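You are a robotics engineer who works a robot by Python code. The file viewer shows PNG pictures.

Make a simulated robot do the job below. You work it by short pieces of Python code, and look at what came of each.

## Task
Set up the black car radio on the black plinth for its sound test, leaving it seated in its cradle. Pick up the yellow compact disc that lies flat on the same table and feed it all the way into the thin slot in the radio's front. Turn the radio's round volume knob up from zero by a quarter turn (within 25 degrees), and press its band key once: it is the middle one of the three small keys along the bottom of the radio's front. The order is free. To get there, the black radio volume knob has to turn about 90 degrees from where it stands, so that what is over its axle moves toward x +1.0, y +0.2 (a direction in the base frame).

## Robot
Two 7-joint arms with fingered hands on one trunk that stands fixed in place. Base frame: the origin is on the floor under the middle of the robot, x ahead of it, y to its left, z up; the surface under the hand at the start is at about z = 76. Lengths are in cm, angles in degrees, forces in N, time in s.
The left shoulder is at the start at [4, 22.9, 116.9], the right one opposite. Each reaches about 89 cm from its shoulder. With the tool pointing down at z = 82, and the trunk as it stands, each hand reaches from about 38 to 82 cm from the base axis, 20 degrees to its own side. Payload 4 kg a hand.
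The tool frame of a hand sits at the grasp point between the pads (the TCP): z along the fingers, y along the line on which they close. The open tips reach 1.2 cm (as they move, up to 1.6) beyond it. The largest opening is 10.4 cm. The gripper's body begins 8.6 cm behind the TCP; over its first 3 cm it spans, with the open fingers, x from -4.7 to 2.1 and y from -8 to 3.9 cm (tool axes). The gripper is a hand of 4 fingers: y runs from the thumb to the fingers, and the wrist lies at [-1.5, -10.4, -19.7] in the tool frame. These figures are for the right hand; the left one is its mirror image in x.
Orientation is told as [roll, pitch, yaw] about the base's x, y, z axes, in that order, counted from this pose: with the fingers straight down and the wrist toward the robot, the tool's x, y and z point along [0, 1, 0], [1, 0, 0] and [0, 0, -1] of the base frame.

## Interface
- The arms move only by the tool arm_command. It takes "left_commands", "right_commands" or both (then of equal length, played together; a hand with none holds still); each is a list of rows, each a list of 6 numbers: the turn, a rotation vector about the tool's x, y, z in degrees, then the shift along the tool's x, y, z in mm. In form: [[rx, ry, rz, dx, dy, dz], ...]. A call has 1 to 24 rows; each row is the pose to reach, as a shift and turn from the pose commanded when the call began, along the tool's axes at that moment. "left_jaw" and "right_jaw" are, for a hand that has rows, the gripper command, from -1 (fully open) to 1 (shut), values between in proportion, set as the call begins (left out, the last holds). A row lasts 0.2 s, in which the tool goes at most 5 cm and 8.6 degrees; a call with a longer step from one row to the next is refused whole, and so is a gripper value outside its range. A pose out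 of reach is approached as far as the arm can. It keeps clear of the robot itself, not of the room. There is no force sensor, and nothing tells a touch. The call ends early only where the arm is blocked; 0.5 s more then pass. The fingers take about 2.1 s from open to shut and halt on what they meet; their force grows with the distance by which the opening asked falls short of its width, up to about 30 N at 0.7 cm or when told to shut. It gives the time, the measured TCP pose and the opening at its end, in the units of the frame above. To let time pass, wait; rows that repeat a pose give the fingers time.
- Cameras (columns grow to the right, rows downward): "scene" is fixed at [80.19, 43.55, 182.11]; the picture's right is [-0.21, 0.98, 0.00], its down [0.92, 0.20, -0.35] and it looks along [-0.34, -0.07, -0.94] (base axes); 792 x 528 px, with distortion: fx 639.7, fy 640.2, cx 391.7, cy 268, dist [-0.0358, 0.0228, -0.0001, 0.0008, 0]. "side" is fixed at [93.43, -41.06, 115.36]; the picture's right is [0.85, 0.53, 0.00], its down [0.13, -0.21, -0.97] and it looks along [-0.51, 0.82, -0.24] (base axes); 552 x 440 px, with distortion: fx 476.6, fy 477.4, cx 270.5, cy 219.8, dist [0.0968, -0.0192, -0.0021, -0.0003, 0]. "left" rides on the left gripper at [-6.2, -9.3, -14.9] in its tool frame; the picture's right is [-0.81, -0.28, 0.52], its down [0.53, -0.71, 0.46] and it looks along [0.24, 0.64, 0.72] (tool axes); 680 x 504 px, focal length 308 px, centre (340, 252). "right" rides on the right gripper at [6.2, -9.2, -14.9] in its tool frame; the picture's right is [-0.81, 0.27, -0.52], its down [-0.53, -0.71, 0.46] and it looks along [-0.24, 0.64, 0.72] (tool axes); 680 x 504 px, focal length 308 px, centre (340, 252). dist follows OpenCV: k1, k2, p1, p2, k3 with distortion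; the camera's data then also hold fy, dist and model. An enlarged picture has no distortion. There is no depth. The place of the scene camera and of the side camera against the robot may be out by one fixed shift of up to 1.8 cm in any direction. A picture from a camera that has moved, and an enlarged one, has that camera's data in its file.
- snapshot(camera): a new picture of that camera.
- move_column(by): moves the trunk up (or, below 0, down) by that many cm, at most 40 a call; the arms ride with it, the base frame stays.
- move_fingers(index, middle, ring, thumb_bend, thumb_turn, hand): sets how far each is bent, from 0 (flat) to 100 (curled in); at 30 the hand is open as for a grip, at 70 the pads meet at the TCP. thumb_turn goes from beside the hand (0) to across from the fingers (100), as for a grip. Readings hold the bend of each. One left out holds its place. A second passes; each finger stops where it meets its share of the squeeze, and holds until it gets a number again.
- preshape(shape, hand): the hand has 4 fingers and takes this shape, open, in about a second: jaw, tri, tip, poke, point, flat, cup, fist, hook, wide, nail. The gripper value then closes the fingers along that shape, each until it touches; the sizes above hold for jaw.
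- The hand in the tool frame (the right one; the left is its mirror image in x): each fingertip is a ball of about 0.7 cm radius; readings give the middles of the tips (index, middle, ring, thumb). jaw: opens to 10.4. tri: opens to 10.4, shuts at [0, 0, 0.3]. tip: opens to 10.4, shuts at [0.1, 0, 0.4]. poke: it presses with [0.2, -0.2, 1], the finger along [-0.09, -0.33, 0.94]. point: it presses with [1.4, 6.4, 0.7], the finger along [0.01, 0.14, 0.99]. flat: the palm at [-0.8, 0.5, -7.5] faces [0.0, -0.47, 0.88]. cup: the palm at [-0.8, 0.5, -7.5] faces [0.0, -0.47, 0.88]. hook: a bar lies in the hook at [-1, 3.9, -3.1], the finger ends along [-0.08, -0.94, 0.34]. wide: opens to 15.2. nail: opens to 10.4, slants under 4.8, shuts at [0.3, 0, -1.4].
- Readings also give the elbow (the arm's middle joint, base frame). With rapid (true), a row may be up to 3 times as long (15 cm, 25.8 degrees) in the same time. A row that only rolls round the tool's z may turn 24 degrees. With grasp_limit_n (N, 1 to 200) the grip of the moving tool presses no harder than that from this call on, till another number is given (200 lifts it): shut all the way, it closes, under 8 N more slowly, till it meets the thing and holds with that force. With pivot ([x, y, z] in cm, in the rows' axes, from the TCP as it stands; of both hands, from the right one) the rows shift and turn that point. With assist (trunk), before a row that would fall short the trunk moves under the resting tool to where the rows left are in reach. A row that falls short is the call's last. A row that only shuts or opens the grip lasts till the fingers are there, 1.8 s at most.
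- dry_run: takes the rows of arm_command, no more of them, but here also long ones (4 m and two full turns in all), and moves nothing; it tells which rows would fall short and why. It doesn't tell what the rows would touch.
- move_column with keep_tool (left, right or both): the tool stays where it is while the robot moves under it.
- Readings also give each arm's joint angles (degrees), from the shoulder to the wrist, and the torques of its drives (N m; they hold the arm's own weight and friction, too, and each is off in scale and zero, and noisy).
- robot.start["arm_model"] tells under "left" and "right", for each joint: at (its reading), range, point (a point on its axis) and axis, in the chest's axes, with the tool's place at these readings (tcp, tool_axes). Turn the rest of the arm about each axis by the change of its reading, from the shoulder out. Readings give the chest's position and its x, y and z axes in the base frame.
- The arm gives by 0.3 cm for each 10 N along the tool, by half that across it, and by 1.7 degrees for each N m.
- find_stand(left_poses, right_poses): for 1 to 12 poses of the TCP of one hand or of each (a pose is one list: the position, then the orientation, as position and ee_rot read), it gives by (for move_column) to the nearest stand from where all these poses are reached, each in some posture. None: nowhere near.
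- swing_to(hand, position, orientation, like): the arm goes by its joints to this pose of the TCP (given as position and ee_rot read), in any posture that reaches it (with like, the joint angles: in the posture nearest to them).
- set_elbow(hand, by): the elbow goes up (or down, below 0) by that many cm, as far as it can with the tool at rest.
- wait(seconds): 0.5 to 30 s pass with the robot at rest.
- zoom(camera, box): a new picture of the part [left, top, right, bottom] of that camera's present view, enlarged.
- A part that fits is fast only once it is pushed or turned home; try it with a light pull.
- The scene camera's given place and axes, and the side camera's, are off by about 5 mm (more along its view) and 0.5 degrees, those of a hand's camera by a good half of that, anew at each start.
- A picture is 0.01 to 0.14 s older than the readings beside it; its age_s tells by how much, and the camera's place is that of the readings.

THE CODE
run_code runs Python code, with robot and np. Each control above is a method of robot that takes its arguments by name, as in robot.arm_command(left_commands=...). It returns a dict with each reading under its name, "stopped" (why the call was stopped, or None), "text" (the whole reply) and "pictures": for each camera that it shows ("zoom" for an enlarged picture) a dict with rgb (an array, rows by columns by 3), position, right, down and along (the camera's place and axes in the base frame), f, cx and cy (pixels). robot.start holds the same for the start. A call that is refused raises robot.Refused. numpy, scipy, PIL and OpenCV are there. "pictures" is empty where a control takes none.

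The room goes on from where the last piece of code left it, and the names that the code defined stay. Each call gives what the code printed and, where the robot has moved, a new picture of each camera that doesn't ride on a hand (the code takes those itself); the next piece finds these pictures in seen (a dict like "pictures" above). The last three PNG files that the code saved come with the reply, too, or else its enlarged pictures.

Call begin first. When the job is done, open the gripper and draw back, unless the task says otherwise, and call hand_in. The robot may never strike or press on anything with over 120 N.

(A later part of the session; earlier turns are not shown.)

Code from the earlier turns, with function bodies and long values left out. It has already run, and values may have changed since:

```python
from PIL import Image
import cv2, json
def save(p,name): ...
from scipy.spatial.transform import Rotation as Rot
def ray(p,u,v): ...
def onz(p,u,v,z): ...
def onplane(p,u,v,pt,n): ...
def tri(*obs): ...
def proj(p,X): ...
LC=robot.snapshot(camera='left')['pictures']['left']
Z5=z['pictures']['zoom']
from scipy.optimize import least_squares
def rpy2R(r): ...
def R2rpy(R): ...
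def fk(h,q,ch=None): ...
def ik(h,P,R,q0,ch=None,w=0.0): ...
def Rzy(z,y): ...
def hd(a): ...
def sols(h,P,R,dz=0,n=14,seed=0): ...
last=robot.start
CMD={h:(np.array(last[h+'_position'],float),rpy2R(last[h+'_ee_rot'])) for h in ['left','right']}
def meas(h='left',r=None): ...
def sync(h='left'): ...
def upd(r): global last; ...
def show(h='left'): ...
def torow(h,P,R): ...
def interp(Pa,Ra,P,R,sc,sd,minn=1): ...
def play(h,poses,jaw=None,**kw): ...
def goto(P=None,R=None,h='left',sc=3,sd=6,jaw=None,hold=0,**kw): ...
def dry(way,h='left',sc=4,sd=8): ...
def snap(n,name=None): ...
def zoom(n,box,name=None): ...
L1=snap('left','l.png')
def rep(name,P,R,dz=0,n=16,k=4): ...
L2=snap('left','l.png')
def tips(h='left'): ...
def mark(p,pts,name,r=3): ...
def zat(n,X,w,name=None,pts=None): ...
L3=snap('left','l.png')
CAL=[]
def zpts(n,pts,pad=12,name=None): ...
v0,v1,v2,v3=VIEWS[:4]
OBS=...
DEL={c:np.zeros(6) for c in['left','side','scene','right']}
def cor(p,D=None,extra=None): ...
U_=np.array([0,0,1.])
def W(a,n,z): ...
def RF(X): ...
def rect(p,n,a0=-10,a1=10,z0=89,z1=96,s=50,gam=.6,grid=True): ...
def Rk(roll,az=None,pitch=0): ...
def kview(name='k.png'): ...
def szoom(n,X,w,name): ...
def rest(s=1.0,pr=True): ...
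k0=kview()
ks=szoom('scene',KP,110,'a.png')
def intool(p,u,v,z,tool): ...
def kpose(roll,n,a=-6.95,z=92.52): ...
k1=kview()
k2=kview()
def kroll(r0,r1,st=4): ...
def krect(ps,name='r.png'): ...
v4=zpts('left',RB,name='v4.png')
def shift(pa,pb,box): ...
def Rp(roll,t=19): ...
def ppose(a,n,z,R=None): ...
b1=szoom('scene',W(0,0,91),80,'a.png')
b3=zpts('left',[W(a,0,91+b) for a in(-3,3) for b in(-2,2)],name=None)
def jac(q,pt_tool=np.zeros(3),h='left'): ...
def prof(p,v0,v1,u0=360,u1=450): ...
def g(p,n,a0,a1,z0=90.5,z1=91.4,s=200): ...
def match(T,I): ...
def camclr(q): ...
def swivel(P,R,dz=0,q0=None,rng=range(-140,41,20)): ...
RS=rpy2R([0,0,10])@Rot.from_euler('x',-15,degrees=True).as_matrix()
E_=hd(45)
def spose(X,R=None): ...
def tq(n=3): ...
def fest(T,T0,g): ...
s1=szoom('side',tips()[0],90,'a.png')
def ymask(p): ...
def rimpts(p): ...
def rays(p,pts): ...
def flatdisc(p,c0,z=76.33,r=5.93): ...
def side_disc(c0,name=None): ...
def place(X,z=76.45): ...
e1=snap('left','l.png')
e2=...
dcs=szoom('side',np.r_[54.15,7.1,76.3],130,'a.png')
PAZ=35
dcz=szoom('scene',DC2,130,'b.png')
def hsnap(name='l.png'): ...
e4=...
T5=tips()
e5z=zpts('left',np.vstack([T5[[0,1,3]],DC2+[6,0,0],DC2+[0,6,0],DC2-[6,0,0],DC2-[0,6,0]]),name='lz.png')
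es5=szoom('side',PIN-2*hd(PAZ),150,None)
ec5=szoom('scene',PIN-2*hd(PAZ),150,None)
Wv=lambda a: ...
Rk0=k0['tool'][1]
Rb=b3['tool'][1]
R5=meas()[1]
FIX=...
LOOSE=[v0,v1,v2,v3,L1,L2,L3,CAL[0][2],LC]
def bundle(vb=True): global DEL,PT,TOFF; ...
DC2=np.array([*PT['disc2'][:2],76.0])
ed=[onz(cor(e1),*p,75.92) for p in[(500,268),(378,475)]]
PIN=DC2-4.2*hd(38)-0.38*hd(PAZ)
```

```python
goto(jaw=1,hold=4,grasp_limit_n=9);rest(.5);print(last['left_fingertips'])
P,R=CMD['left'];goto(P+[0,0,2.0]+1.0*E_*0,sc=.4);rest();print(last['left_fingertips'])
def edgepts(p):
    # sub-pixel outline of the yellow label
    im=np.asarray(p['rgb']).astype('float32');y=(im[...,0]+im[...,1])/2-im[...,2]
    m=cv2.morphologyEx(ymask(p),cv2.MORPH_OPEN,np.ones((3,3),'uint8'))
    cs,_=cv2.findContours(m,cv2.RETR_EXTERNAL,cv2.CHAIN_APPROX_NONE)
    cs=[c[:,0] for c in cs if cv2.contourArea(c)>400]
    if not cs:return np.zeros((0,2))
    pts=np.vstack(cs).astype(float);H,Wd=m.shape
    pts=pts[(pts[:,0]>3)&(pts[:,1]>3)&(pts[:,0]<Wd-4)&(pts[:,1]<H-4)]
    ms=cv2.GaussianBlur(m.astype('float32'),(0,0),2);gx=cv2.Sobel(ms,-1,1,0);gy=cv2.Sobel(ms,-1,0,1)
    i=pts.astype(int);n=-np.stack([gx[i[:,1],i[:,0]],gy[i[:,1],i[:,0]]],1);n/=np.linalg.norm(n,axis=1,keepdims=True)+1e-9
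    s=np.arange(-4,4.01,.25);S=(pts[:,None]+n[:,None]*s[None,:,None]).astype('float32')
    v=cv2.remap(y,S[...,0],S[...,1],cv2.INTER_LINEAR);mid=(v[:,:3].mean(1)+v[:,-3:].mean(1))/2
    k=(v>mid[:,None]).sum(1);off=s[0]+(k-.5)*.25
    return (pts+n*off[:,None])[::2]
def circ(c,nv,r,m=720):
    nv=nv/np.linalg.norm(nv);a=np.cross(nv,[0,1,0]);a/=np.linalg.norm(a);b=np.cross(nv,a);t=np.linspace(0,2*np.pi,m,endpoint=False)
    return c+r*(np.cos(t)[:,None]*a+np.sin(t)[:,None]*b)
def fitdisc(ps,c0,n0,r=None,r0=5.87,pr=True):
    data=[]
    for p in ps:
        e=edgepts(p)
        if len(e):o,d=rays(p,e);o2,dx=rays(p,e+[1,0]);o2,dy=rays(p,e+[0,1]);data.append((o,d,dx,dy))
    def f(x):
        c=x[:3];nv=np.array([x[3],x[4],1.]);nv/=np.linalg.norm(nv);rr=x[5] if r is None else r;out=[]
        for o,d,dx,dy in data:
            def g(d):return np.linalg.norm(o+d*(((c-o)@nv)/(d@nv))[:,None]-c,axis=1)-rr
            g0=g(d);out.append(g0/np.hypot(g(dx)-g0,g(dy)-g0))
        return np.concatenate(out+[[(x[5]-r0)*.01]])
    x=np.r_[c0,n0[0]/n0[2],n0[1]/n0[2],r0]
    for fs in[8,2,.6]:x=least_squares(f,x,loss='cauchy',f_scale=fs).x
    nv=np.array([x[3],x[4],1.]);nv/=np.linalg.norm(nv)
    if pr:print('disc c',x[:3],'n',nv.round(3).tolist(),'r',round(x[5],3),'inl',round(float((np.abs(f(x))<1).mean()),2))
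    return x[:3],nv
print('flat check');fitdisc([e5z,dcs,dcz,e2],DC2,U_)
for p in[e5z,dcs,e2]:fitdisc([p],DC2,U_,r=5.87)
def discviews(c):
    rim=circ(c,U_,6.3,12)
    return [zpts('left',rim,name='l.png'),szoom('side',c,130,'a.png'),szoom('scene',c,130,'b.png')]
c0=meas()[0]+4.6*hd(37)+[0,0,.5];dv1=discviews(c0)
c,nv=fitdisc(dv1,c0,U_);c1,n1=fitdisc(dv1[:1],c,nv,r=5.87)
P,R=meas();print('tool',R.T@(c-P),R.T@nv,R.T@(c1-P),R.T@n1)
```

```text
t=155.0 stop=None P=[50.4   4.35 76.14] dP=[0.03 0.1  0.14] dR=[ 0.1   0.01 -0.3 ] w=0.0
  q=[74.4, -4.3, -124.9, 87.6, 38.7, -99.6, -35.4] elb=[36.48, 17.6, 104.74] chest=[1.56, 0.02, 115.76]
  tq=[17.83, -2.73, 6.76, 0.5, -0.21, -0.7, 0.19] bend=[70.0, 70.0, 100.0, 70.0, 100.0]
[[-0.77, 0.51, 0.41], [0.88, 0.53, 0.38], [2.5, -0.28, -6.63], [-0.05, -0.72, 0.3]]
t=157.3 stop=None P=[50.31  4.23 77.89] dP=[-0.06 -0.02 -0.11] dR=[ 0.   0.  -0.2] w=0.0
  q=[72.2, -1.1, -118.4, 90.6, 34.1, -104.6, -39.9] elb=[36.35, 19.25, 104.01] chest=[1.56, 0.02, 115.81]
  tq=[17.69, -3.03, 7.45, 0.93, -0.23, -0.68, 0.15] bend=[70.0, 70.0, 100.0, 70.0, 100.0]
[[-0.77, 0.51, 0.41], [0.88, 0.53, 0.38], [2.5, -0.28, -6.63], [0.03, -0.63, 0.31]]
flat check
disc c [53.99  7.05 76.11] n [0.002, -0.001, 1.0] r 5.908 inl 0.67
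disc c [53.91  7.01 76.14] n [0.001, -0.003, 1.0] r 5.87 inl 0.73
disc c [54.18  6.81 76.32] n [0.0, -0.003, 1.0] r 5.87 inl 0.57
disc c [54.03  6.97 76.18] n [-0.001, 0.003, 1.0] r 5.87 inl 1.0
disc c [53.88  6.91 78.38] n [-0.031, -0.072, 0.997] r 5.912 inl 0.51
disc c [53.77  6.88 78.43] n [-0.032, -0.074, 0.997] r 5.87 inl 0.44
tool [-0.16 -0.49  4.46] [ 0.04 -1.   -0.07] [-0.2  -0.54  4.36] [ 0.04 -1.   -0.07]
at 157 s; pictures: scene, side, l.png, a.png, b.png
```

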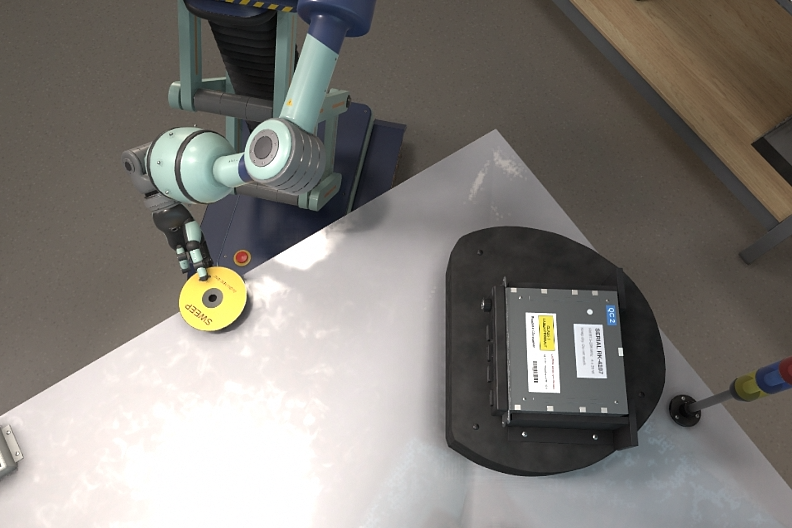

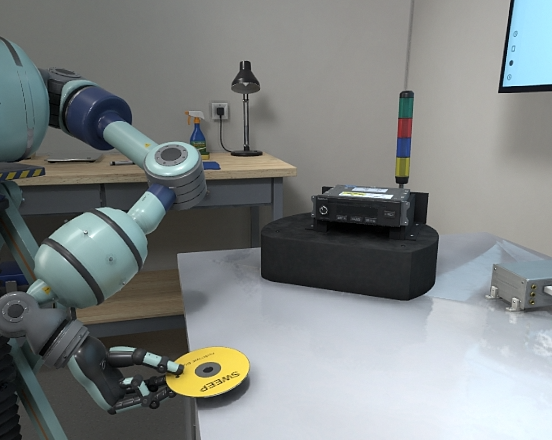

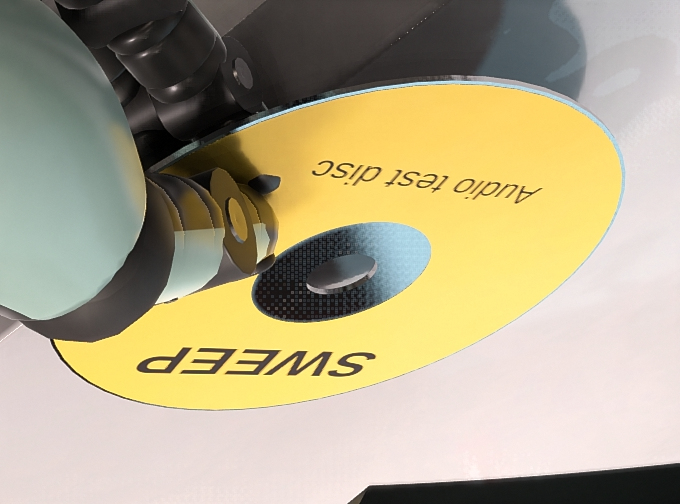

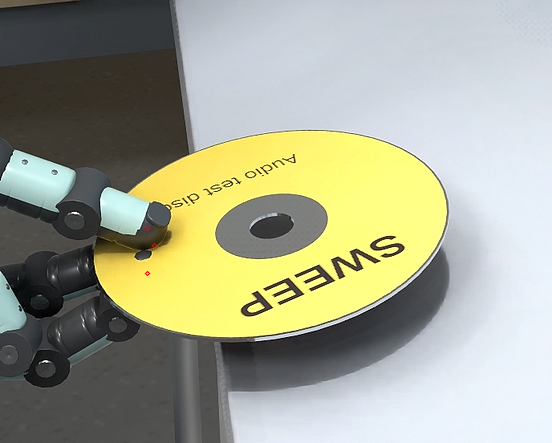

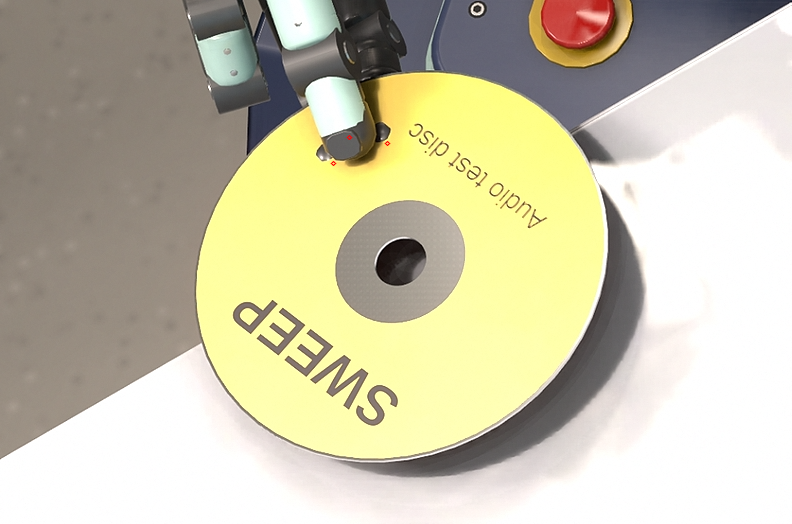

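```python
AZ=99.7;A_=hd(AZ-90);N_=hd(AZ)
P,R=meas();DT=R.T@(c-P);NT=R.T@nv
def level(az):
    R=Rk(90,az);n=R@NT;ax=np.cross(n,U_)
    return Rot.from_rotvec(ax/np.linalg.norm(ax)*np.arcsin(np.linalg.norm(ax))).as_matrix()@R
def dpose(a,n,z,az):
    R=level(az);return W(a,n,z)-R@DT,R
IAZ=92
P,R=CMD['left']
way=[(P+[2,3,7],R),([57,17,93],level(58)),([59,30,95],level(82)),dpose(0,-11.5,94.4,IAZ)]
t=dry(way+[dpose(0,2.5,94.4,IAZ)])
if 'every row' in t:
    for w in way:goto(*w,sc=1.5,sd=3.5);show()
    print(camclr(last['left_joint angles']))
```

```text
every row is in reach
left fingertips at the last pose, as now bent (base frame): [[55.8, 52.4, 93.7], [57.4, 52.4, 93.7], [59.3, 45.6, 95.2], [56.5, 52.4, 94.8]]
t=158.9 stop=None P=[52.23  7.26 85.06] dP=[-0.14  0.01  0.06] dR=[-0.01  0.1  -0.4 ] w=0.0
  q=[80.1, 6.1, -114.0, 101.1, 37.6, -107.4, -43.3] elb=[37.68, 23.8, 108.89] chest=[1.56, 0.04, 115.81]
  tq=[18.9, -1.25, 7.94, 0.75, -0.25, -0.74, 0.11] bend=[70.0, 70.0, 100.0, 70.0, 100.0]
t=161.1 stop=None P=[57.25 17.1  93.06] dP=[0.25 0.1  0.06] dR=[ 0.11 -0.08 -0.2 ] w=0.0
  q=[93.6, 14.4, -112.1, 94.7, 57.6, -105.3, -39.4] elb=[37.99, 28.68, 116.91] chest=[1.58, -0.1, 115.93]
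  tq=[20.57, -0.04, 7.85, -1.43, -0.28, -0.6, 0.15] bend=[70.0, 70.0, 100.0, 70.0, 100.0]
t=163.4 stop=None P=[59.02 30.07 94.99] dP=[ 0.02  0.07 -0.01] dR=[0.02 0.23 0.09] w=0.0
  q=[94.1, 23.9, -111.0, 81.5, 62.8, -107.7, -40.5] elb=[36.7, 34.27, 117.41] chest=[1.61, -0.0, 116.0]
  tq=[22.01, -1.21, 7.69, -1.17, -0.31, -0.61, 0.18] bend=[70.0, 70.0, 100.0, 70.0, 100.0]
t=165.1 stop=None P=[58.91 38.13 94.33] dP=[-0.02 -0.11  0.12] dR=[0.1  0.22 0.09] w=0.0
  q=[92.8, 30.0, -111.8, 75.0, 62.6, -105.9, -42.2] elb=[35.42, 37.46, 116.71] chest=[1.68, 0.03, 116.29]
  tq=[22.62, -1.2, 7.77, -1.49, -0.28, -0.64, 0.17] bend=[70.0, 70.0, 100.0, 70.0, 100.0]
(5.0, 7.7)
at 165 s; pictures: scene, side
```

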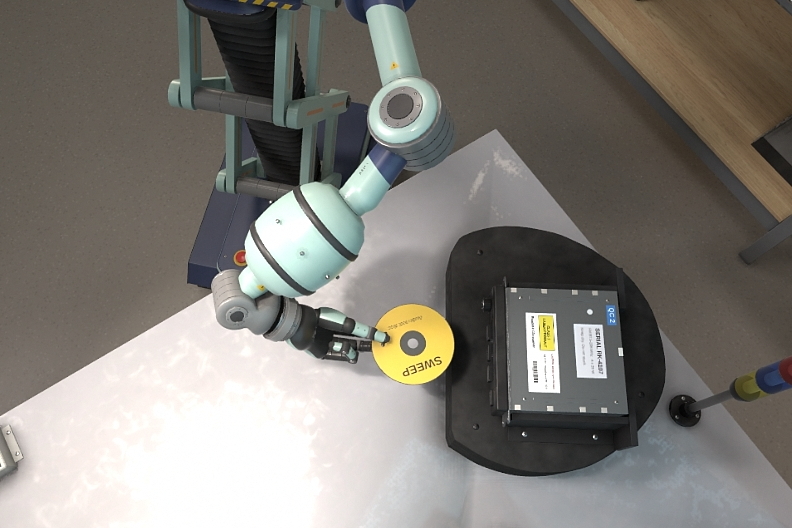

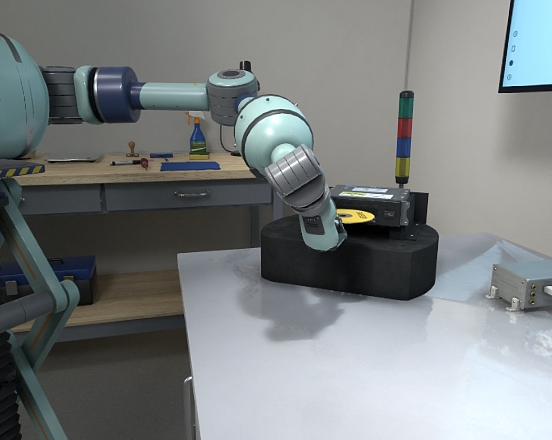

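```python
upd(robot.set_elbow(hand='left',by=7));show();print(camclr(last['left_joint angles']))
goto(*dpose(0,-7.8,94.4,IAZ),sc=.8);rest(1.5);print(camclr(last['left_joint angles']))
def insviews(n,a=0):
    c=W(a,n,94.35)
    ps=[zpts('left',np.vstack([circ(c,U_,6.3,12),W(-9,0,94),W(7,0,94)]),pad=6,name='l.png'),szoom('side',W(1,-2,93.5),100,None),szoom('scene',W(0,min(n+3,0),94),170,None)]
    save(ps[1],'a.png');save(ps[2],'b.png');return ps
dv2=insviews(-7.8)
c,nv=fitdisc(dv2,W(0,-7.8,94.4),U_,r=5.9);print(RF(c),nv@A_,nv@N_)
for p in dv2:
    c1,n1=fitdisc([p],c,nv,r=5.9);print('   ',RF(c1),n1@A_,n1@N_)
P,R=meas();print('tool',R.T@(c-P),R.T@nv)
```

```text
t=166.6 stop=None P=[58.93 38.23 94.24] dP=[ 0.   -0.01  0.03] dR=[ 0.1   0.22 -0.  ] w=0.0
  q=[107.2, 19.7, -141.8, 74.6, 85.7, -88.2, -37.3] elb=[36.28, 32.77, 123.77] chest=[1.6, -0.03, 116.54]
  tq=[22.22, -1.06, 5.72, -4.14, -0.34, -0.73, 0.11] bend=[70.0, 70.0, 100.0, 70.0, 100.0]
(6.8, 6.1)
t=169.4 stop=None P=[58.56 41.92 94.03] dP=[ 0.25  0.03 -0.18] dR=[-0.08  0.13 -0.01] w=0.0
  q=[105.4, 27.4, -136.0, 76.8, 77.8, -91.1, -39.3] elb=[35.07, 36.66, 122.53] chest=[1.65, 0.08, 116.2]
  tq=[22.19, -1.22, 6.15, -3.4, -0.26, -0.65, 0.17] bend=[70.0, 70.0, 100.0, 70.0, 100.0]
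(6.4, 6.5)
disc c [57.76 46.73 93.36] n [0.134, 0.247, 0.96] r 5.87 inl 0.06
[-0.15 -7.4  93.36] 0.17368922700791034 0.22094812198382
disc c [55.48 42.36 96.07] n [0.105, 0.255, 0.961] r 5.87 inl 0.04
    [ -3.13 -11.33  96.07] 0.14625536386084073 0.23346974067262607
disc c [ 76.44  -4.25 106.73] n [0.052, 0.217, 0.975] r 5.87 inl 0.09
    [  9.68 -60.79 106.73] 0.08734221860830871 0.2052539161906104
disc c [57.93 46.39 94.16] n [-0.0, 0.007, 1.0] r 5.87 inl 0.72
    [-0.03 -7.76 94.16] 0.0010571169997131936 0.006666447969333079
tool [-0.65  0.31  4.87] [ 0.18 -0.97  0.18]
at 169 s; pictures: scene, side, l.png, a.png, b.png
```

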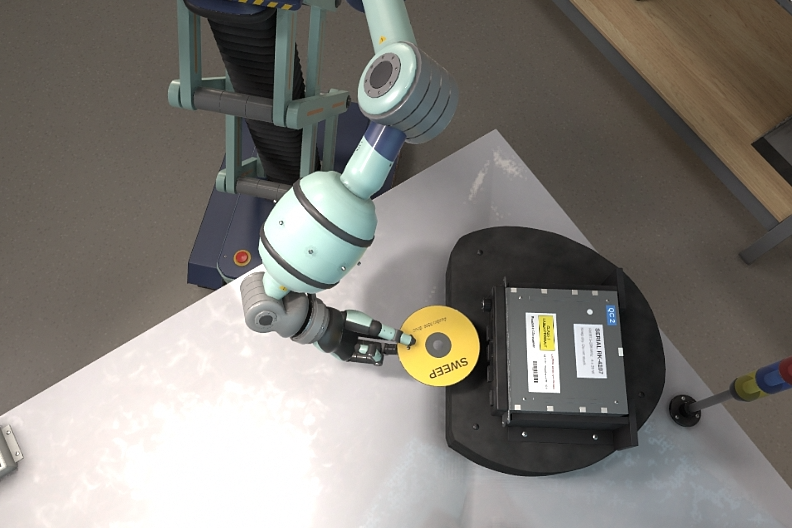

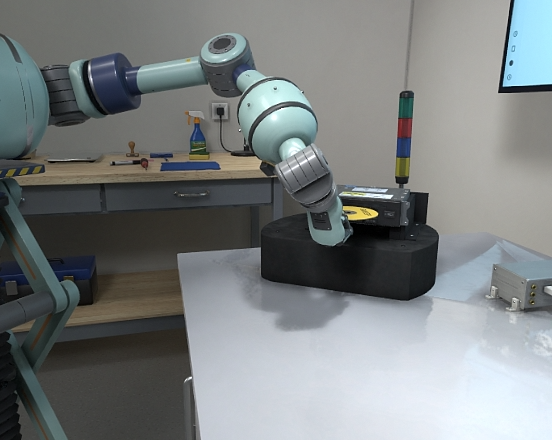

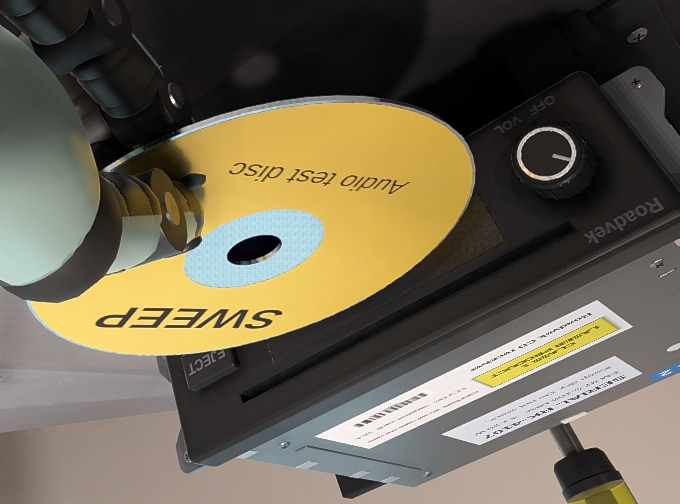

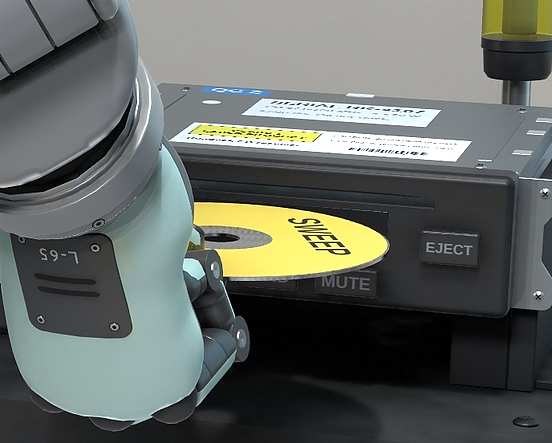

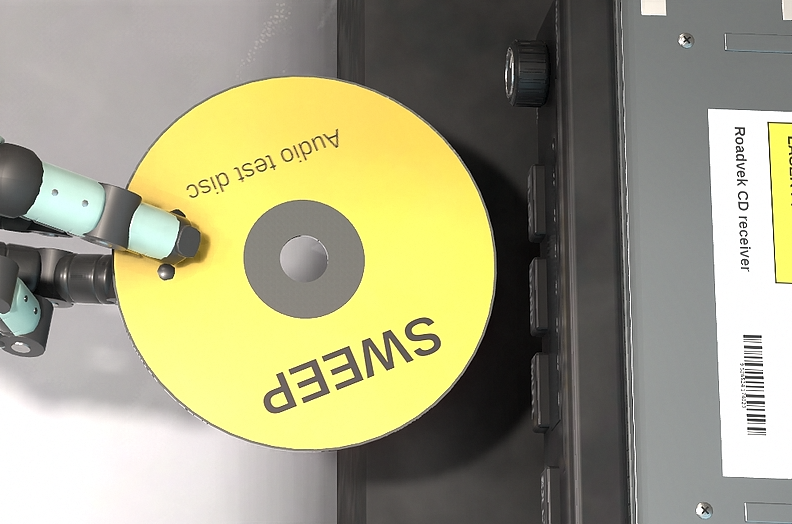

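```python
def ymask(p):
    im=np.asarray(p['rgb']).astype('uint8');h=cv2.cvtColor(im,cv2.COLOR_RGB2HSV)
    return ((h[...,0]>15)&(h[...,0]<38)&(h[...,1]>70)&(h[...,2]>110)).astype('uint8')
from scipy.spatial import cKDTree
def fitdisc(ps,c0,n0,r=5.9,pr=True,gate=14):
    data=[]
    for p in ps:
        e=edgepts(p)
        if len(e):e=e[cKDTree(proj(cor(p),circ(np.array(c0),np.array(n0),r,2000))).query(e)[0]<gate]
        if len(e):o,d=rays(p,e);o2,dx=rays(p,e+[1,0]);o2,dy=rays(p,e+[0,1]);data.append((o,d,dx,dy))
    def f(x):
        c=x[:3];nv=np.array([x[3],x[4],1.]);nv/=np.linalg.norm(nv);out=[]
        for o,d,dx,dy in data:
            def g(d):return np.linalg.norm(o+d*(((c-o)@nv)/(d@nv))[:,None]-c,axis=1)-r
            g0=g(d);out.append(g0/np.hypot(g(dx)-g0,g(dy)-g0))
        return np.concatenate(out)
    x=np.r_[c0,n0[0]/n0[2],n0[1]/n0[2]]
    for fs in[3,1.2,.6]:x=least_squares(f,x,loss='cauchy',f_scale=fs).x
    nv=np.array([x[3],x[4],1.]);nv/=np.linalg.norm(nv)
    if pr:print('disc (a,n,z)',RF(x[:3]),'slope along a %.2f deg, along n %.2f deg'%(-np.degrees(nv@A_),-np.degrees(nv@N_)),'inl',round(float((np.abs(f(x))<1).mean()),2),len(f(x)))
    return x[:3],nv
P,R=meas();cp=P+R@DT;npd=R@NT;print('pred',RF(cp))
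c,nv=fitdisc(dv2,cp,npd)
for p in dv2:c1,n1=fitdisc([p],c,nv)
c1,n1=fitdisc(dv2[:1],c,nv);print('tool',R.T@(c1-P),R.T@n1,DT,NT)
h,s_,sc_=dv2
for nm,o in[('knob',[(h,546,152.5),(sc_,511,72)]),('slotR low',[(h,241,394),(s_,433,207)]),('tsr',[(h,285,445),(sc_,705,510)]),('tsl',[(h,658,264),(sc_,686,40)]),('eject',[(h,209,364),(s_,449,250)])]:
    X,e=tri(*[(cor(p),u,v) for p,u,v in o]);print(nm,RF(X),e)
for k in['K','tsr','tsl','eject','seek','mute']:print(k,RF(PT[k]))
Image.fromarray(np.vstack([rect(p,.38,-8,8,92.5,95.5,s=70,gam=.5) for p in[h,s_,v4,k1,Z5]])).save('r.png')
```

```text
pred [ 0.26 -7.81 94.21]
disc (a,n,z) [-0.03 -7.76 94.15] slope along a -0.26 deg, along n -0.24 deg inl 0.92 1185
disc (a,n,z) [-0.   -7.78 94.14] slope along a -0.30 deg, along n -0.22 deg inl 0.92 445
disc (a,n,z) [-0.02 -7.8  94.14] slope along a -0.06 deg, along n 0.01 deg inl 0.93 198
disc (a,n,z) [-0.03 -7.76 94.16] slope along a -0.04 deg, along n -0.41 deg inl 0.97 548
disc (a,n,z) [-0.   -7.78 94.14] slope along a -0.30 deg, along n -0.22 deg inl 0.92 445
tool [-0.43 -0.43  4.46] [ 0.04 -1.   -0.06] [-0.16 -0.49  4.46] [ 0.04 -1.   -0.07]
knob [-6.83 -1.04 92.57] [0.01, 0.01]
slotR low [ 6.3   0.18 94.13] [0.01, 0.01]
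tsr [ 7.41  4.24 95.  ] [0.03, 0.03]
tsl [-7.31  4.15 95.08] [0.01, 0.01]
eject [ 7.05 -0.13 92.68] [0.08, 0.08]
K [-7.   -0.95 92.56]
tsr [ 7.26  4.27 94.99]
tsl [-7.47  4.28 95.03]
eject [ 6.92 -0.14 92.64]
seek [-3.11 -0.03 90.98]
mute [ 3.13 -0.08 91.02]
at 169 s; pictures: r.png
```

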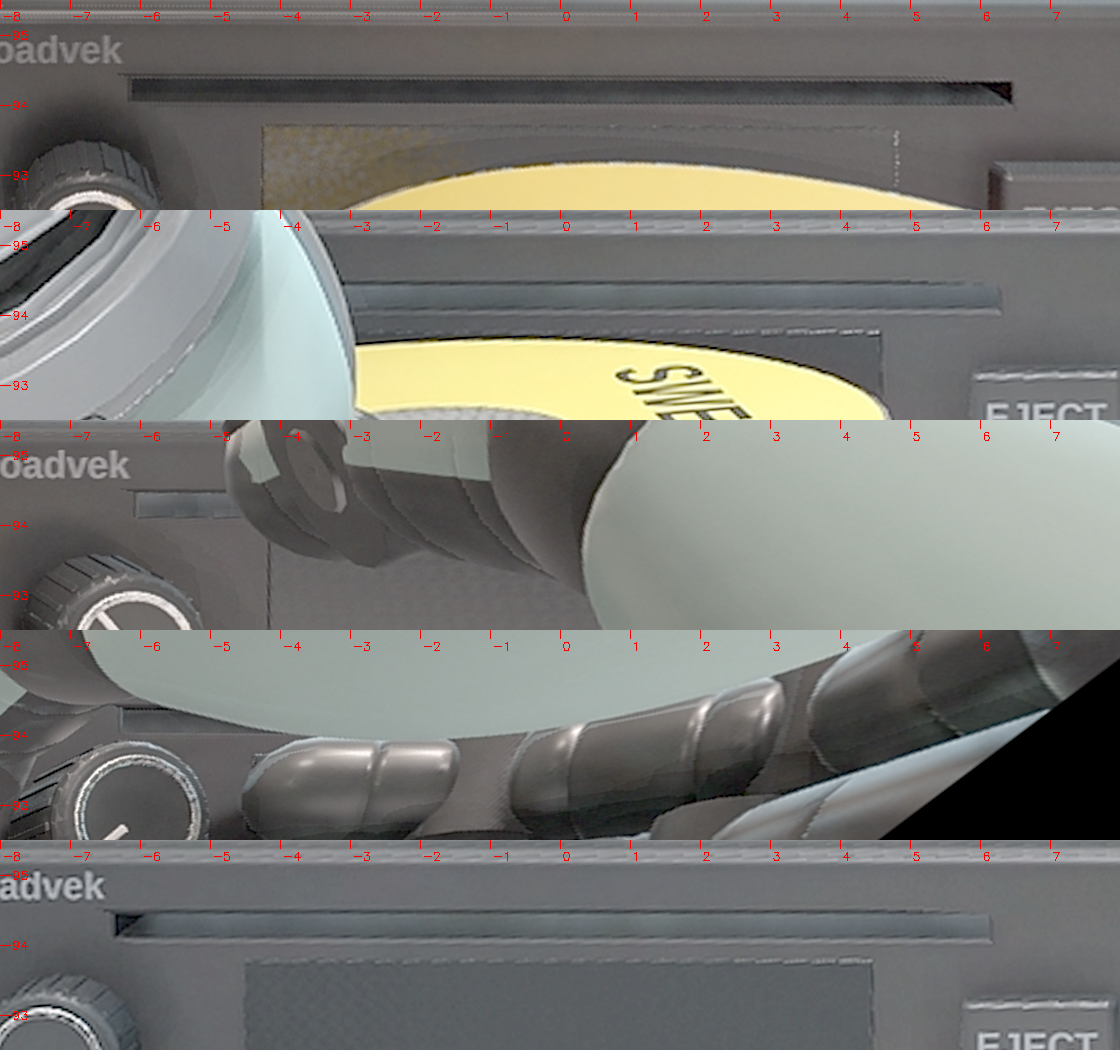

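```python
SA,SZ=0.12,94.35
def track(names=True,pr=True):
    global DT,NT,cD,nD,dvs
    P,R=meas();cp=P+R@DT;npd=R@NT;a,n,z=RF(cp)
    dvs=insviews(n,a)
    cD,nD=fitdisc(dvs,cp,npd,pr=pr)
    DT=R.T@(cD-P);NT=R.T@nD
    lead=cD+6*(N_-nD*(nD@N_));print('lead top',RF(lead),'DT',DT,'NT',NT.round(3).tolist())
    return RF(lead)
P,R=meas();DT=R.T@(c-P);NT=R.T@nv
def nudge(da=0,dn=0,dz=0,sc=.25,w=1.0,pr=True):
    P,R=CMD['left'];goto(P+da*A_+dn*N_+dz*U_,sc=sc);rest(w,pr)
nudge(0.14,1.75,0.2)
L=track()
Image.fromarray(np.vstack([rect(p,.35,-8,8,92.5,95.5,s=70,gam=.5) for p in dvs[:2]])).save('b.png')
```

```text
t=172.3 stop=None P=[58.18 43.59 94.4 ] dP=[ 0.03 -0.05 -0.01] dR=[ 0.01  0.18 -0.01] w=0.0
  q=[102.2, 32.3, -128.7, 77.4, 71.2, -95.0, -41.6] elb=[34.19, 39.39, 121.16] chest=[1.73, -0.01, 116.25]
  tq=[21.79, -2.12, 6.93, -2.91, -0.28, -0.63, 0.13] bend=[70.0, 70.0, 100.0, 70.0, 100.0]
disc (a,n,z) [ 0.09 -6.09 94.51] slope along a -0.06 deg, along n -0.49 deg inl 0.78 1189
lead top [ 0.09 -0.09 94.46] DT [-0.24 -0.41  4.46] NT [0.039, -0.998, -0.058]
at 172 s; pictures: scene, side, l.png, a.png, b.png
```

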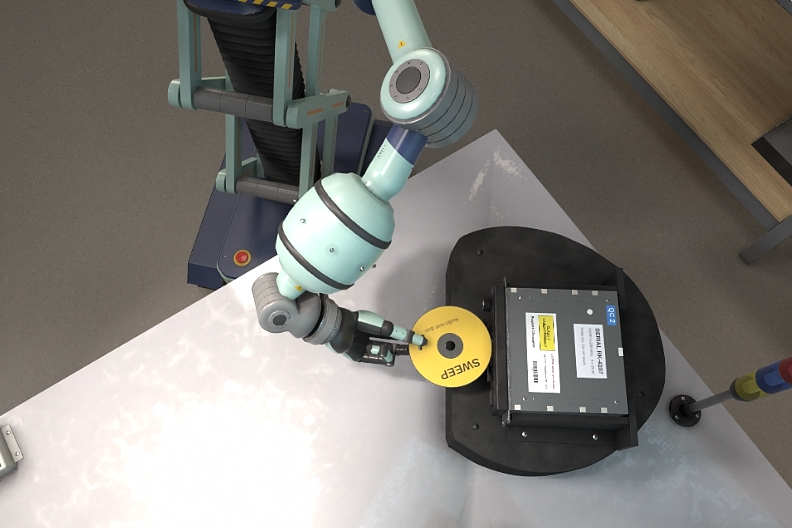

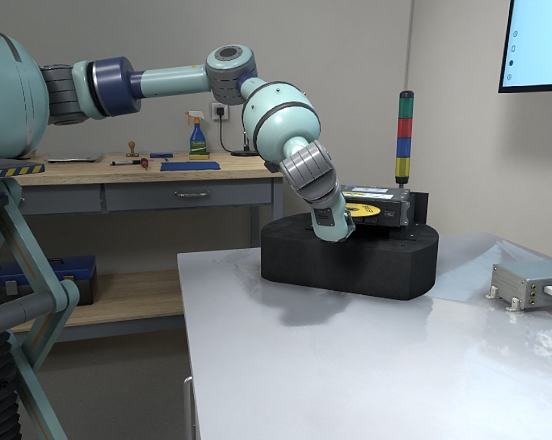

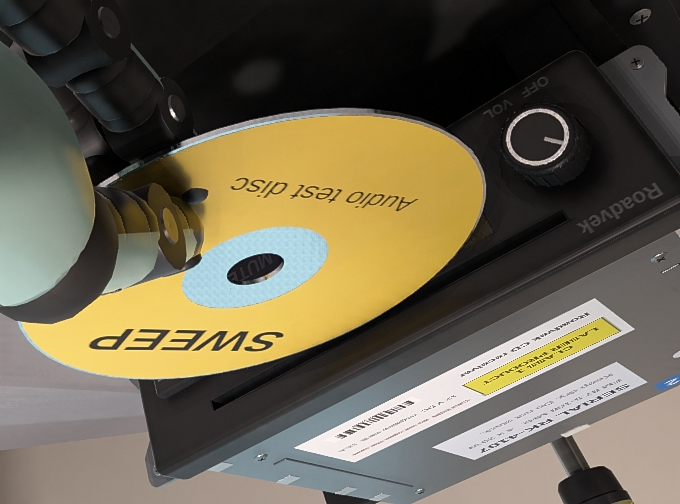

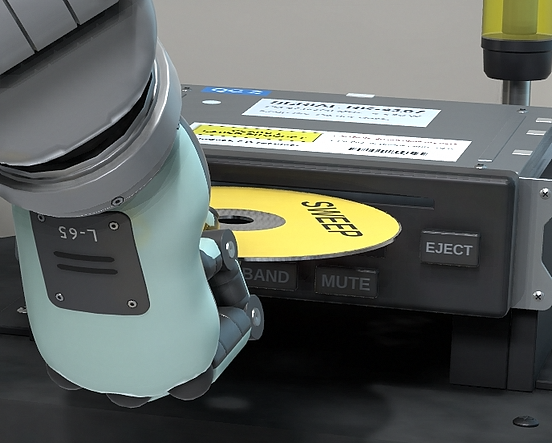

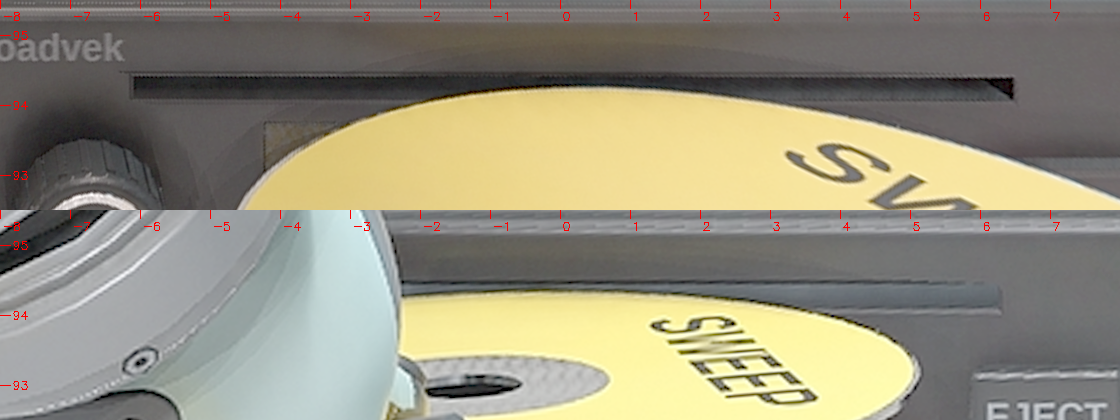

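```python
nudge(0.02,0.15,-0.12,sc=.1)
L=track()
for i in range(3):
    if abs(L[2]-SZ)<0.05:break
    nudge(0,0,SZ-L[2],sc=.1);L=track()
if abs(L[2]-SZ)<0.05:
    T0=tq(2)
    nudge(0,0.9,0,sc=.12);L=track();print('dtq',tq(2)-T0)
Image.fromarray(np.vstack([rect(p,.35,-8,8,92.5,95.5,s=70,gam=.5) for p in dvs[:2]])).save('b.png')
```

```text
t=174.1 stop=None P=[58.3  43.77 94.2 ] dP=[ 0.16 -0.02 -0.09] dR=[ 0.01  0.18 -0.01] w=0.0
  q=[102.1, 32.5, -128.7, 77.4, 71.0, -94.9, -41.7] elb=[34.22, 39.48, 120.82] chest=[1.73, -0.01, 116.25]
  tq=[21.59, -1.79, 6.74, -3.04, -0.26, -0.62, 0.14] bend=[70.0, 70.0, 100.0, 70.0, 100.0]
disc (a,n,z) [ 0.05 -5.87 94.25] slope along a -0.25 deg, along n -0.32 deg inl 0.8 1168
lead top [ 0.05  0.13 94.21] DT [-0.43 -0.36  4.5 ] NT [0.042, -0.997, -0.06]
t=175.8 stop=None P=[58.08 43.58 94.46] dP=[-0.06 -0.21  0.03] dR=[0.01 0.18 0.09] w=0.0
  q=[102.2, 32.6, -128.6, 77.8, 71.1, -95.1, -41.5] elb=[33.79, 39.49, 120.87] chest=[1.73, -0.01, 116.25]
  tq=[21.66, -1.37, 6.68, -2.9, -0.29, -0.63, 0.18] bend=[70.0, 70.0, 100.0, 70.0, 100.0]
disc (a,n,z) [-0.02 -5.94 94.45] slope along a -0.27 deg, along n -0.48 deg inl 0.81 1175
lead top [-0.02  0.06 94.4 ] DT [-0.27 -0.31  4.61] NT [0.043, -0.997, -0.057]
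t=177.2 stop=None P=[58.19 43.8  94.32] dP=[ 0.05  0.01 -0.06] dR=[0.01 0.18 0.09] w=0.0
  q=[102.2, 32.6, -128.6, 77.5, 71.0, -95.0, -41.7] elb=[34.29, 39.36, 120.78] chest=[1.73, -0.01, 116.25]
  tq=[21.77, -1.3, 7.16, -2.97, -0.3, -0.62, 0.19] bend=[70.0, 70.0, 100.0, 70.0, 100.0]
disc (a,n,z) [ 0.07 -5.9  94.41] slope along a -0.08 deg, along n -0.44 deg inl 0.77 1165
lead top [ 0.07  0.1  94.36] DT [-0.3  -0.39  4.44] NT [0.039, -0.998, -0.058]
t=181.3 stop=None P=[58.06 44.68 94.3 ] dP=[ 0.07  0.01 -0.08] dR=[ 0.09  0.23 -0.01] w=0.0
  q=[102.3, 33.6, -128.8, 77.9, 70.5, -94.6, -42.1] elb=[33.78, 40.01, 121.0] chest=[1.73, -0.01, 116.25]
  tq=[21.83, -1.74, 6.97, -2.96, -0.28, -0.59, 0.14] bend=[70.0, 70.0, 100.0, 70.0, 100.0]
disc (a,n,z) [-0.02 -5.02 94.38] slope along a -0.76 deg, along n -0.41 deg inl 0.67 1158
lead top [-0.02  0.98 94.34] DT [-0.42 -0.39  4.42] NT [0.05, -0.997, -0.056]
dtq [ 0.18 -0.4  -0.08  0.11  0.    0.02 -0.02]
at 182 s; pictures: scene, side, l.png, a.png, b.png
```

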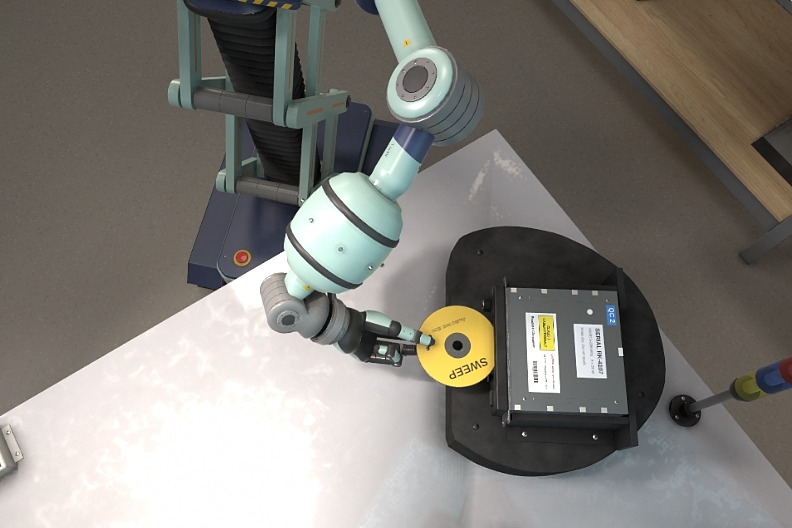

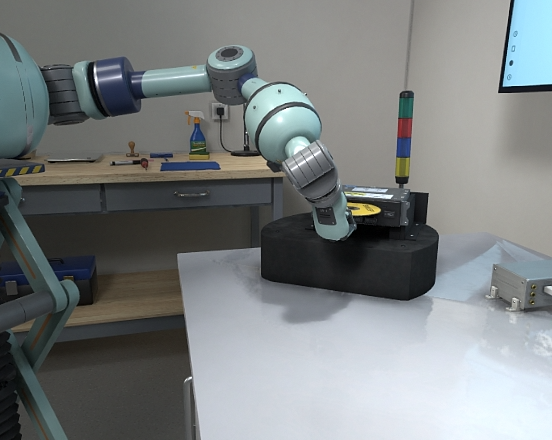

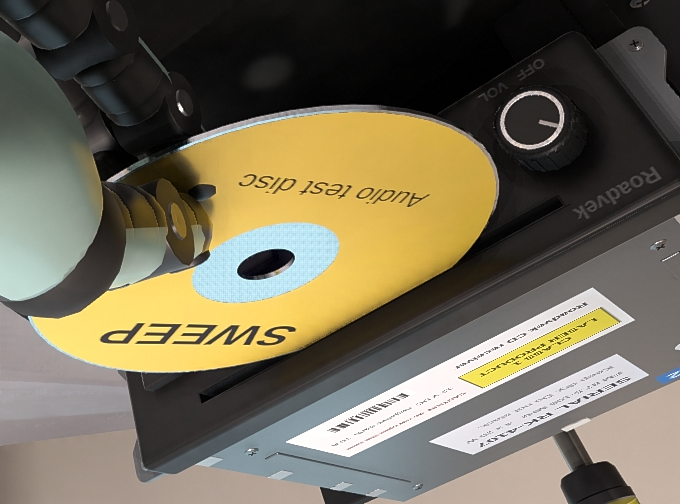

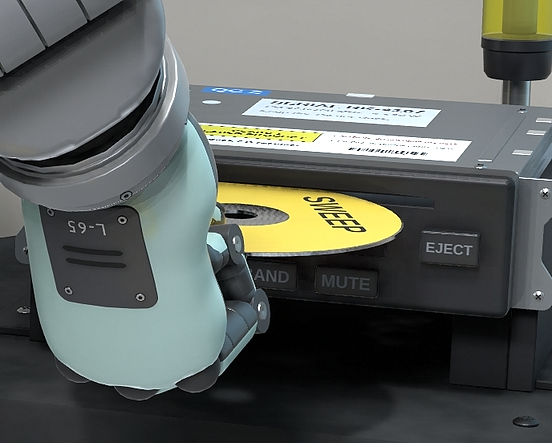

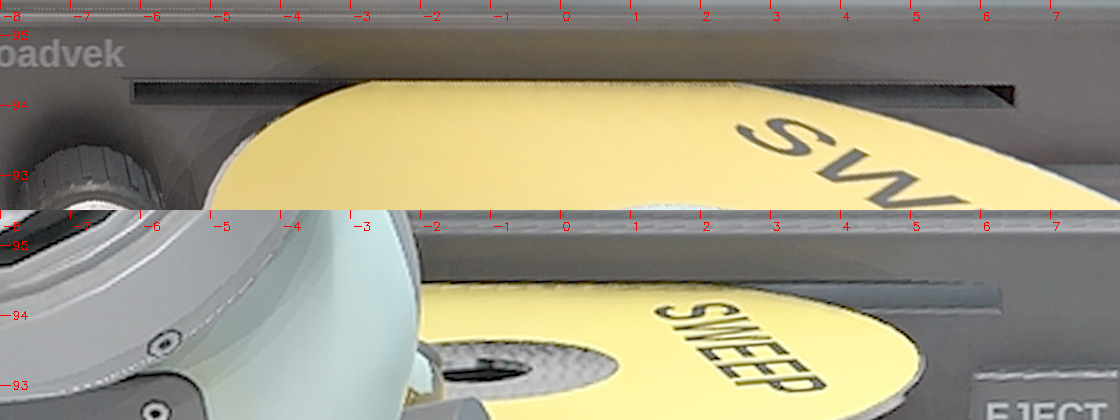

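```python
T0=tq(3)
def force(T,T0,pt=np.array([0,0,4.])):
    J=jac(last['left_joint angles'],pt);return fest(T,T0,J@N_)
for i,da in enumerate([.12,0,0]):
    nudge(da,1.5,0.0,sc=.2,pr=False);T=tq(2);show()
    f=force(T,T0);print('dtq',T-T0,'F',round(f,1));L=track()
    if abs(f)>4:break
Image.fromarray(np.vstack([rect(p,.35,-8,8,92.5,95.5,s=70,gam=.5) for p in dvs[:2]])).save('a.png')
```

```text
t=187.7 stop=None P=[57.87 46.07 94.46] dP=[ 0.01 -0.1   0.08] dR=[ 0.02  0.16 -0.1 ] w=0.0
  q=[100.6, 36.4, -125.1, 78.0, 66.9, -96.0, -44.1] elb=[33.0, 41.24, 119.99] chest=[1.73, -0.03, 116.21]
  tq=[21.17, -0.81, 6.7, -2.76, -0.4, -0.77, 0.18] bend=[70.0, 70.0, 100.0, 70.0, 100.0]
dtq [-0.43  0.81 -0.29 -0.05 -0.09 -0.12  0.02] F 1.1
disc (a,n,z) [ 0.16 -3.64 94.43] slope along a -0.89 deg, along n -1.43 deg inl 0.67 969
lead top [ 0.16  2.35 94.28] DT [-0.29 -0.27  4.41] NT [0.051, -0.998, -0.039]
t=191.5 stop=None P=[57.71 47.6  94.48] dP=[ 0.11 -0.05  0.1 ] dR=[ 0.01  0.18 -0.11] w=0.0
  q=[100.8, 38.2, -125.4, 78.2, 66.0, -95.2, -45.2] elb=[32.4, 42.12, 119.83] chest=[1.73, -0.03, 116.21]
  tq=[21.06, -1.29, 6.98, -2.86, -0.4, -0.72, 0.16] bend=[70.0, 70.0, 100.0, 70.0, 100.0]
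dtq [-0.79  0.3  -0.05 -0.15 -0.1  -0.08  0.03] F 0.8
disc (a,n,z) [ 0.34 -2.07 94.32] slope along a 0.98 deg, along n -2.44 deg inl 0.66 759
lead top [ 0.34  3.92 94.07] DT [-0.22 -0.15  4.47] NT [0.016, -1.0, -0.026]
t=195.3 stop=None P=[57.4  49.04 94.2 ] dP=[ 0.05 -0.09 -0.18] dR=[-0.07  0.11 -0.  ] w=0.0
  q=[100.9, 39.9, -125.6, 78.4, 65.1, -94.4, -46.1] elb=[31.79, 42.92, 120.05] chest=[1.73, -0.03, 116.21]
  tq=[20.76, -1.24, 6.86, -2.86, -0.38, -0.7, 0.18] bend=[70.0, 70.0, 100.0, 70.0, 100.0]
dtq [-0.86  0.41 -0.05  0.05 -0.1  -0.08  0.03] F 0.7
disc (a,n,z) [ 0.25 -0.63 94.34] slope along a -0.38 deg, along n -1.71 deg inl 0.68 677
lead top [ 0.25  5.36 94.16] DT [-0.23 -0.45  4.41] NT [0.043, -0.998, -0.037]
at 195 s; pictures: scene, side, l.png, b.png, a.png
```

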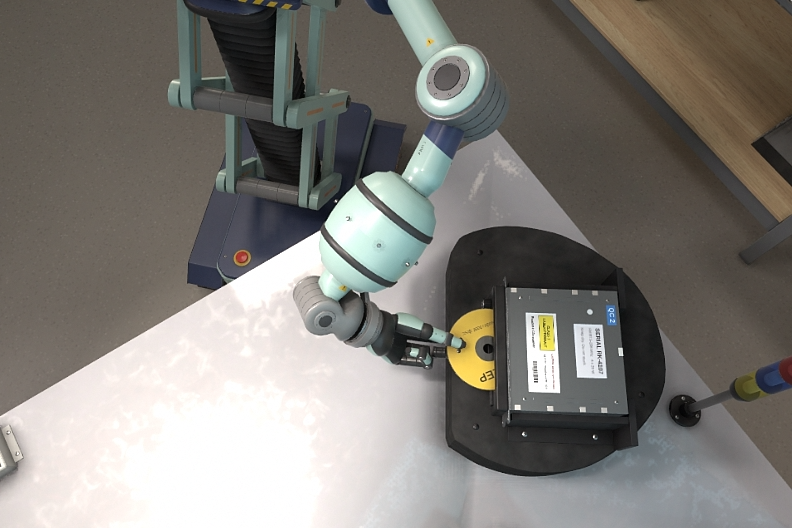

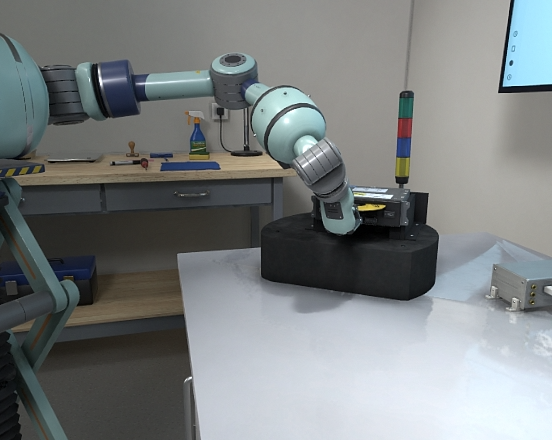

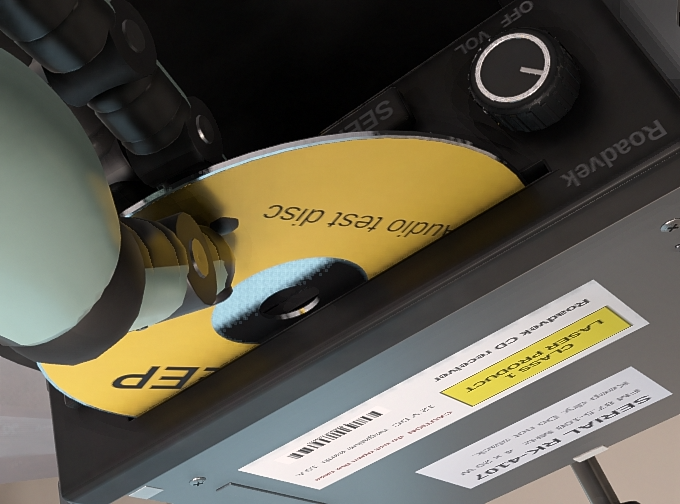

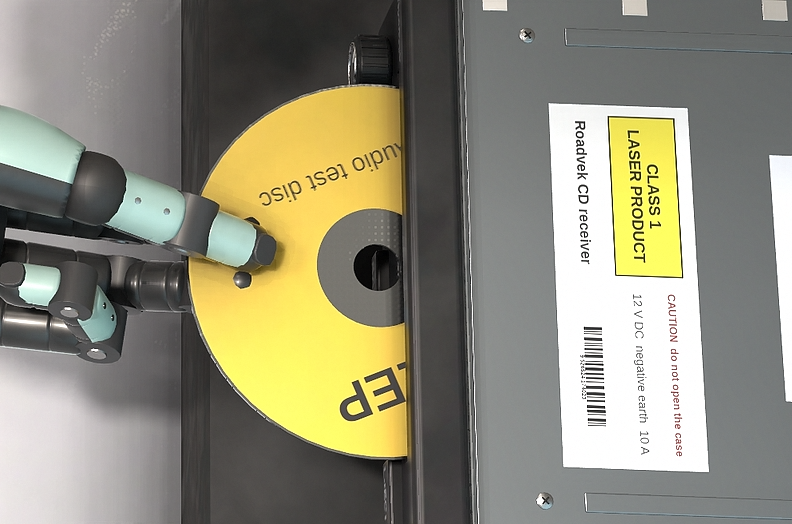

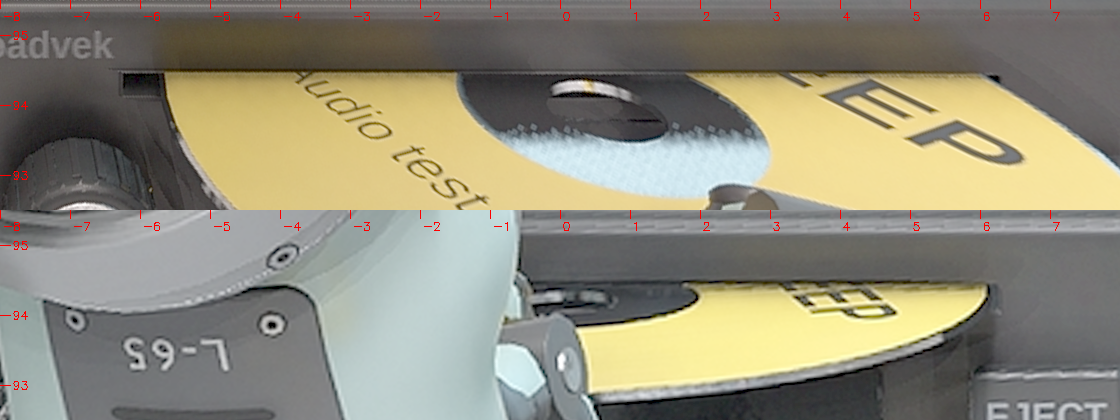

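```python
for da,dn,dz in[(-.15,1.6,-.04),(0,1.6,0)]:
    nudge(da,dn,dz,sc=.2,pr=False);T=tq(2);show()
    f=force(T,T0);print('dtq',T-T0,'F',round(f,1),'tips',RF(tips()))
    if abs(f)>4:break
dvs=insviews(1.5)
```

```text
t=199.3 stop=None P=[56.91 50.57 94.37] dP=[-0.02 -0.11  0.03] dR=[ 0.01  0.17 -0.01] w=0.0
  q=[101.2, 41.8, -125.9, 79.1, 64.1, -93.7, -47.0] elb=[31.0, 43.81, 119.83] chest=[1.73, -0.03, 116.21]
  tq=[20.28, -1.24, 7.01, -2.96, -0.4, -0.7, 0.14] bend=[70.0, 70.0, 100.0, 70.0, 100.0]
dtq [-1.38  0.37  0.16 -0.12 -0.13 -0.06  0.02] F 0.7 tips [[ -1.19  -2.95  93.75]
 [  0.59  -3.24  93.96]
 [  1.24 -10.33  95.18]
 [ -0.41  -3.31  94.92]]
t=203.3 stop=None P=[56.7  52.09 94.34] dP=[ 0.04 -0.17  0.  ] dR=[ 0.02  0.16 -0.1 ] w=0.0
  q=[99.2, 44.7, -122.0, 78.9, 60.7, -94.6, -49.4] elb=[30.29, 45.19, 118.94] chest=[1.66, -0.07, 116.13]
  tq=[20.32, -1.28, 7.02, -2.54, -0.42, -0.65, 0.17] bend=[70.0, 70.0, 100.0, 70.0, 100.0]
dtq [-1.54  0.46  0.16  0.28 -0.14 -0.03  0.02] F 0.3 tips [[-1.07 -1.41 93.94]
 [ 0.64 -1.71 93.93]
 [ 1.27 -8.8  95.15]
 [-0.28 -1.64 94.98]]
at 203 s; pictures: scene, side, l.png, a.png, b.png
```

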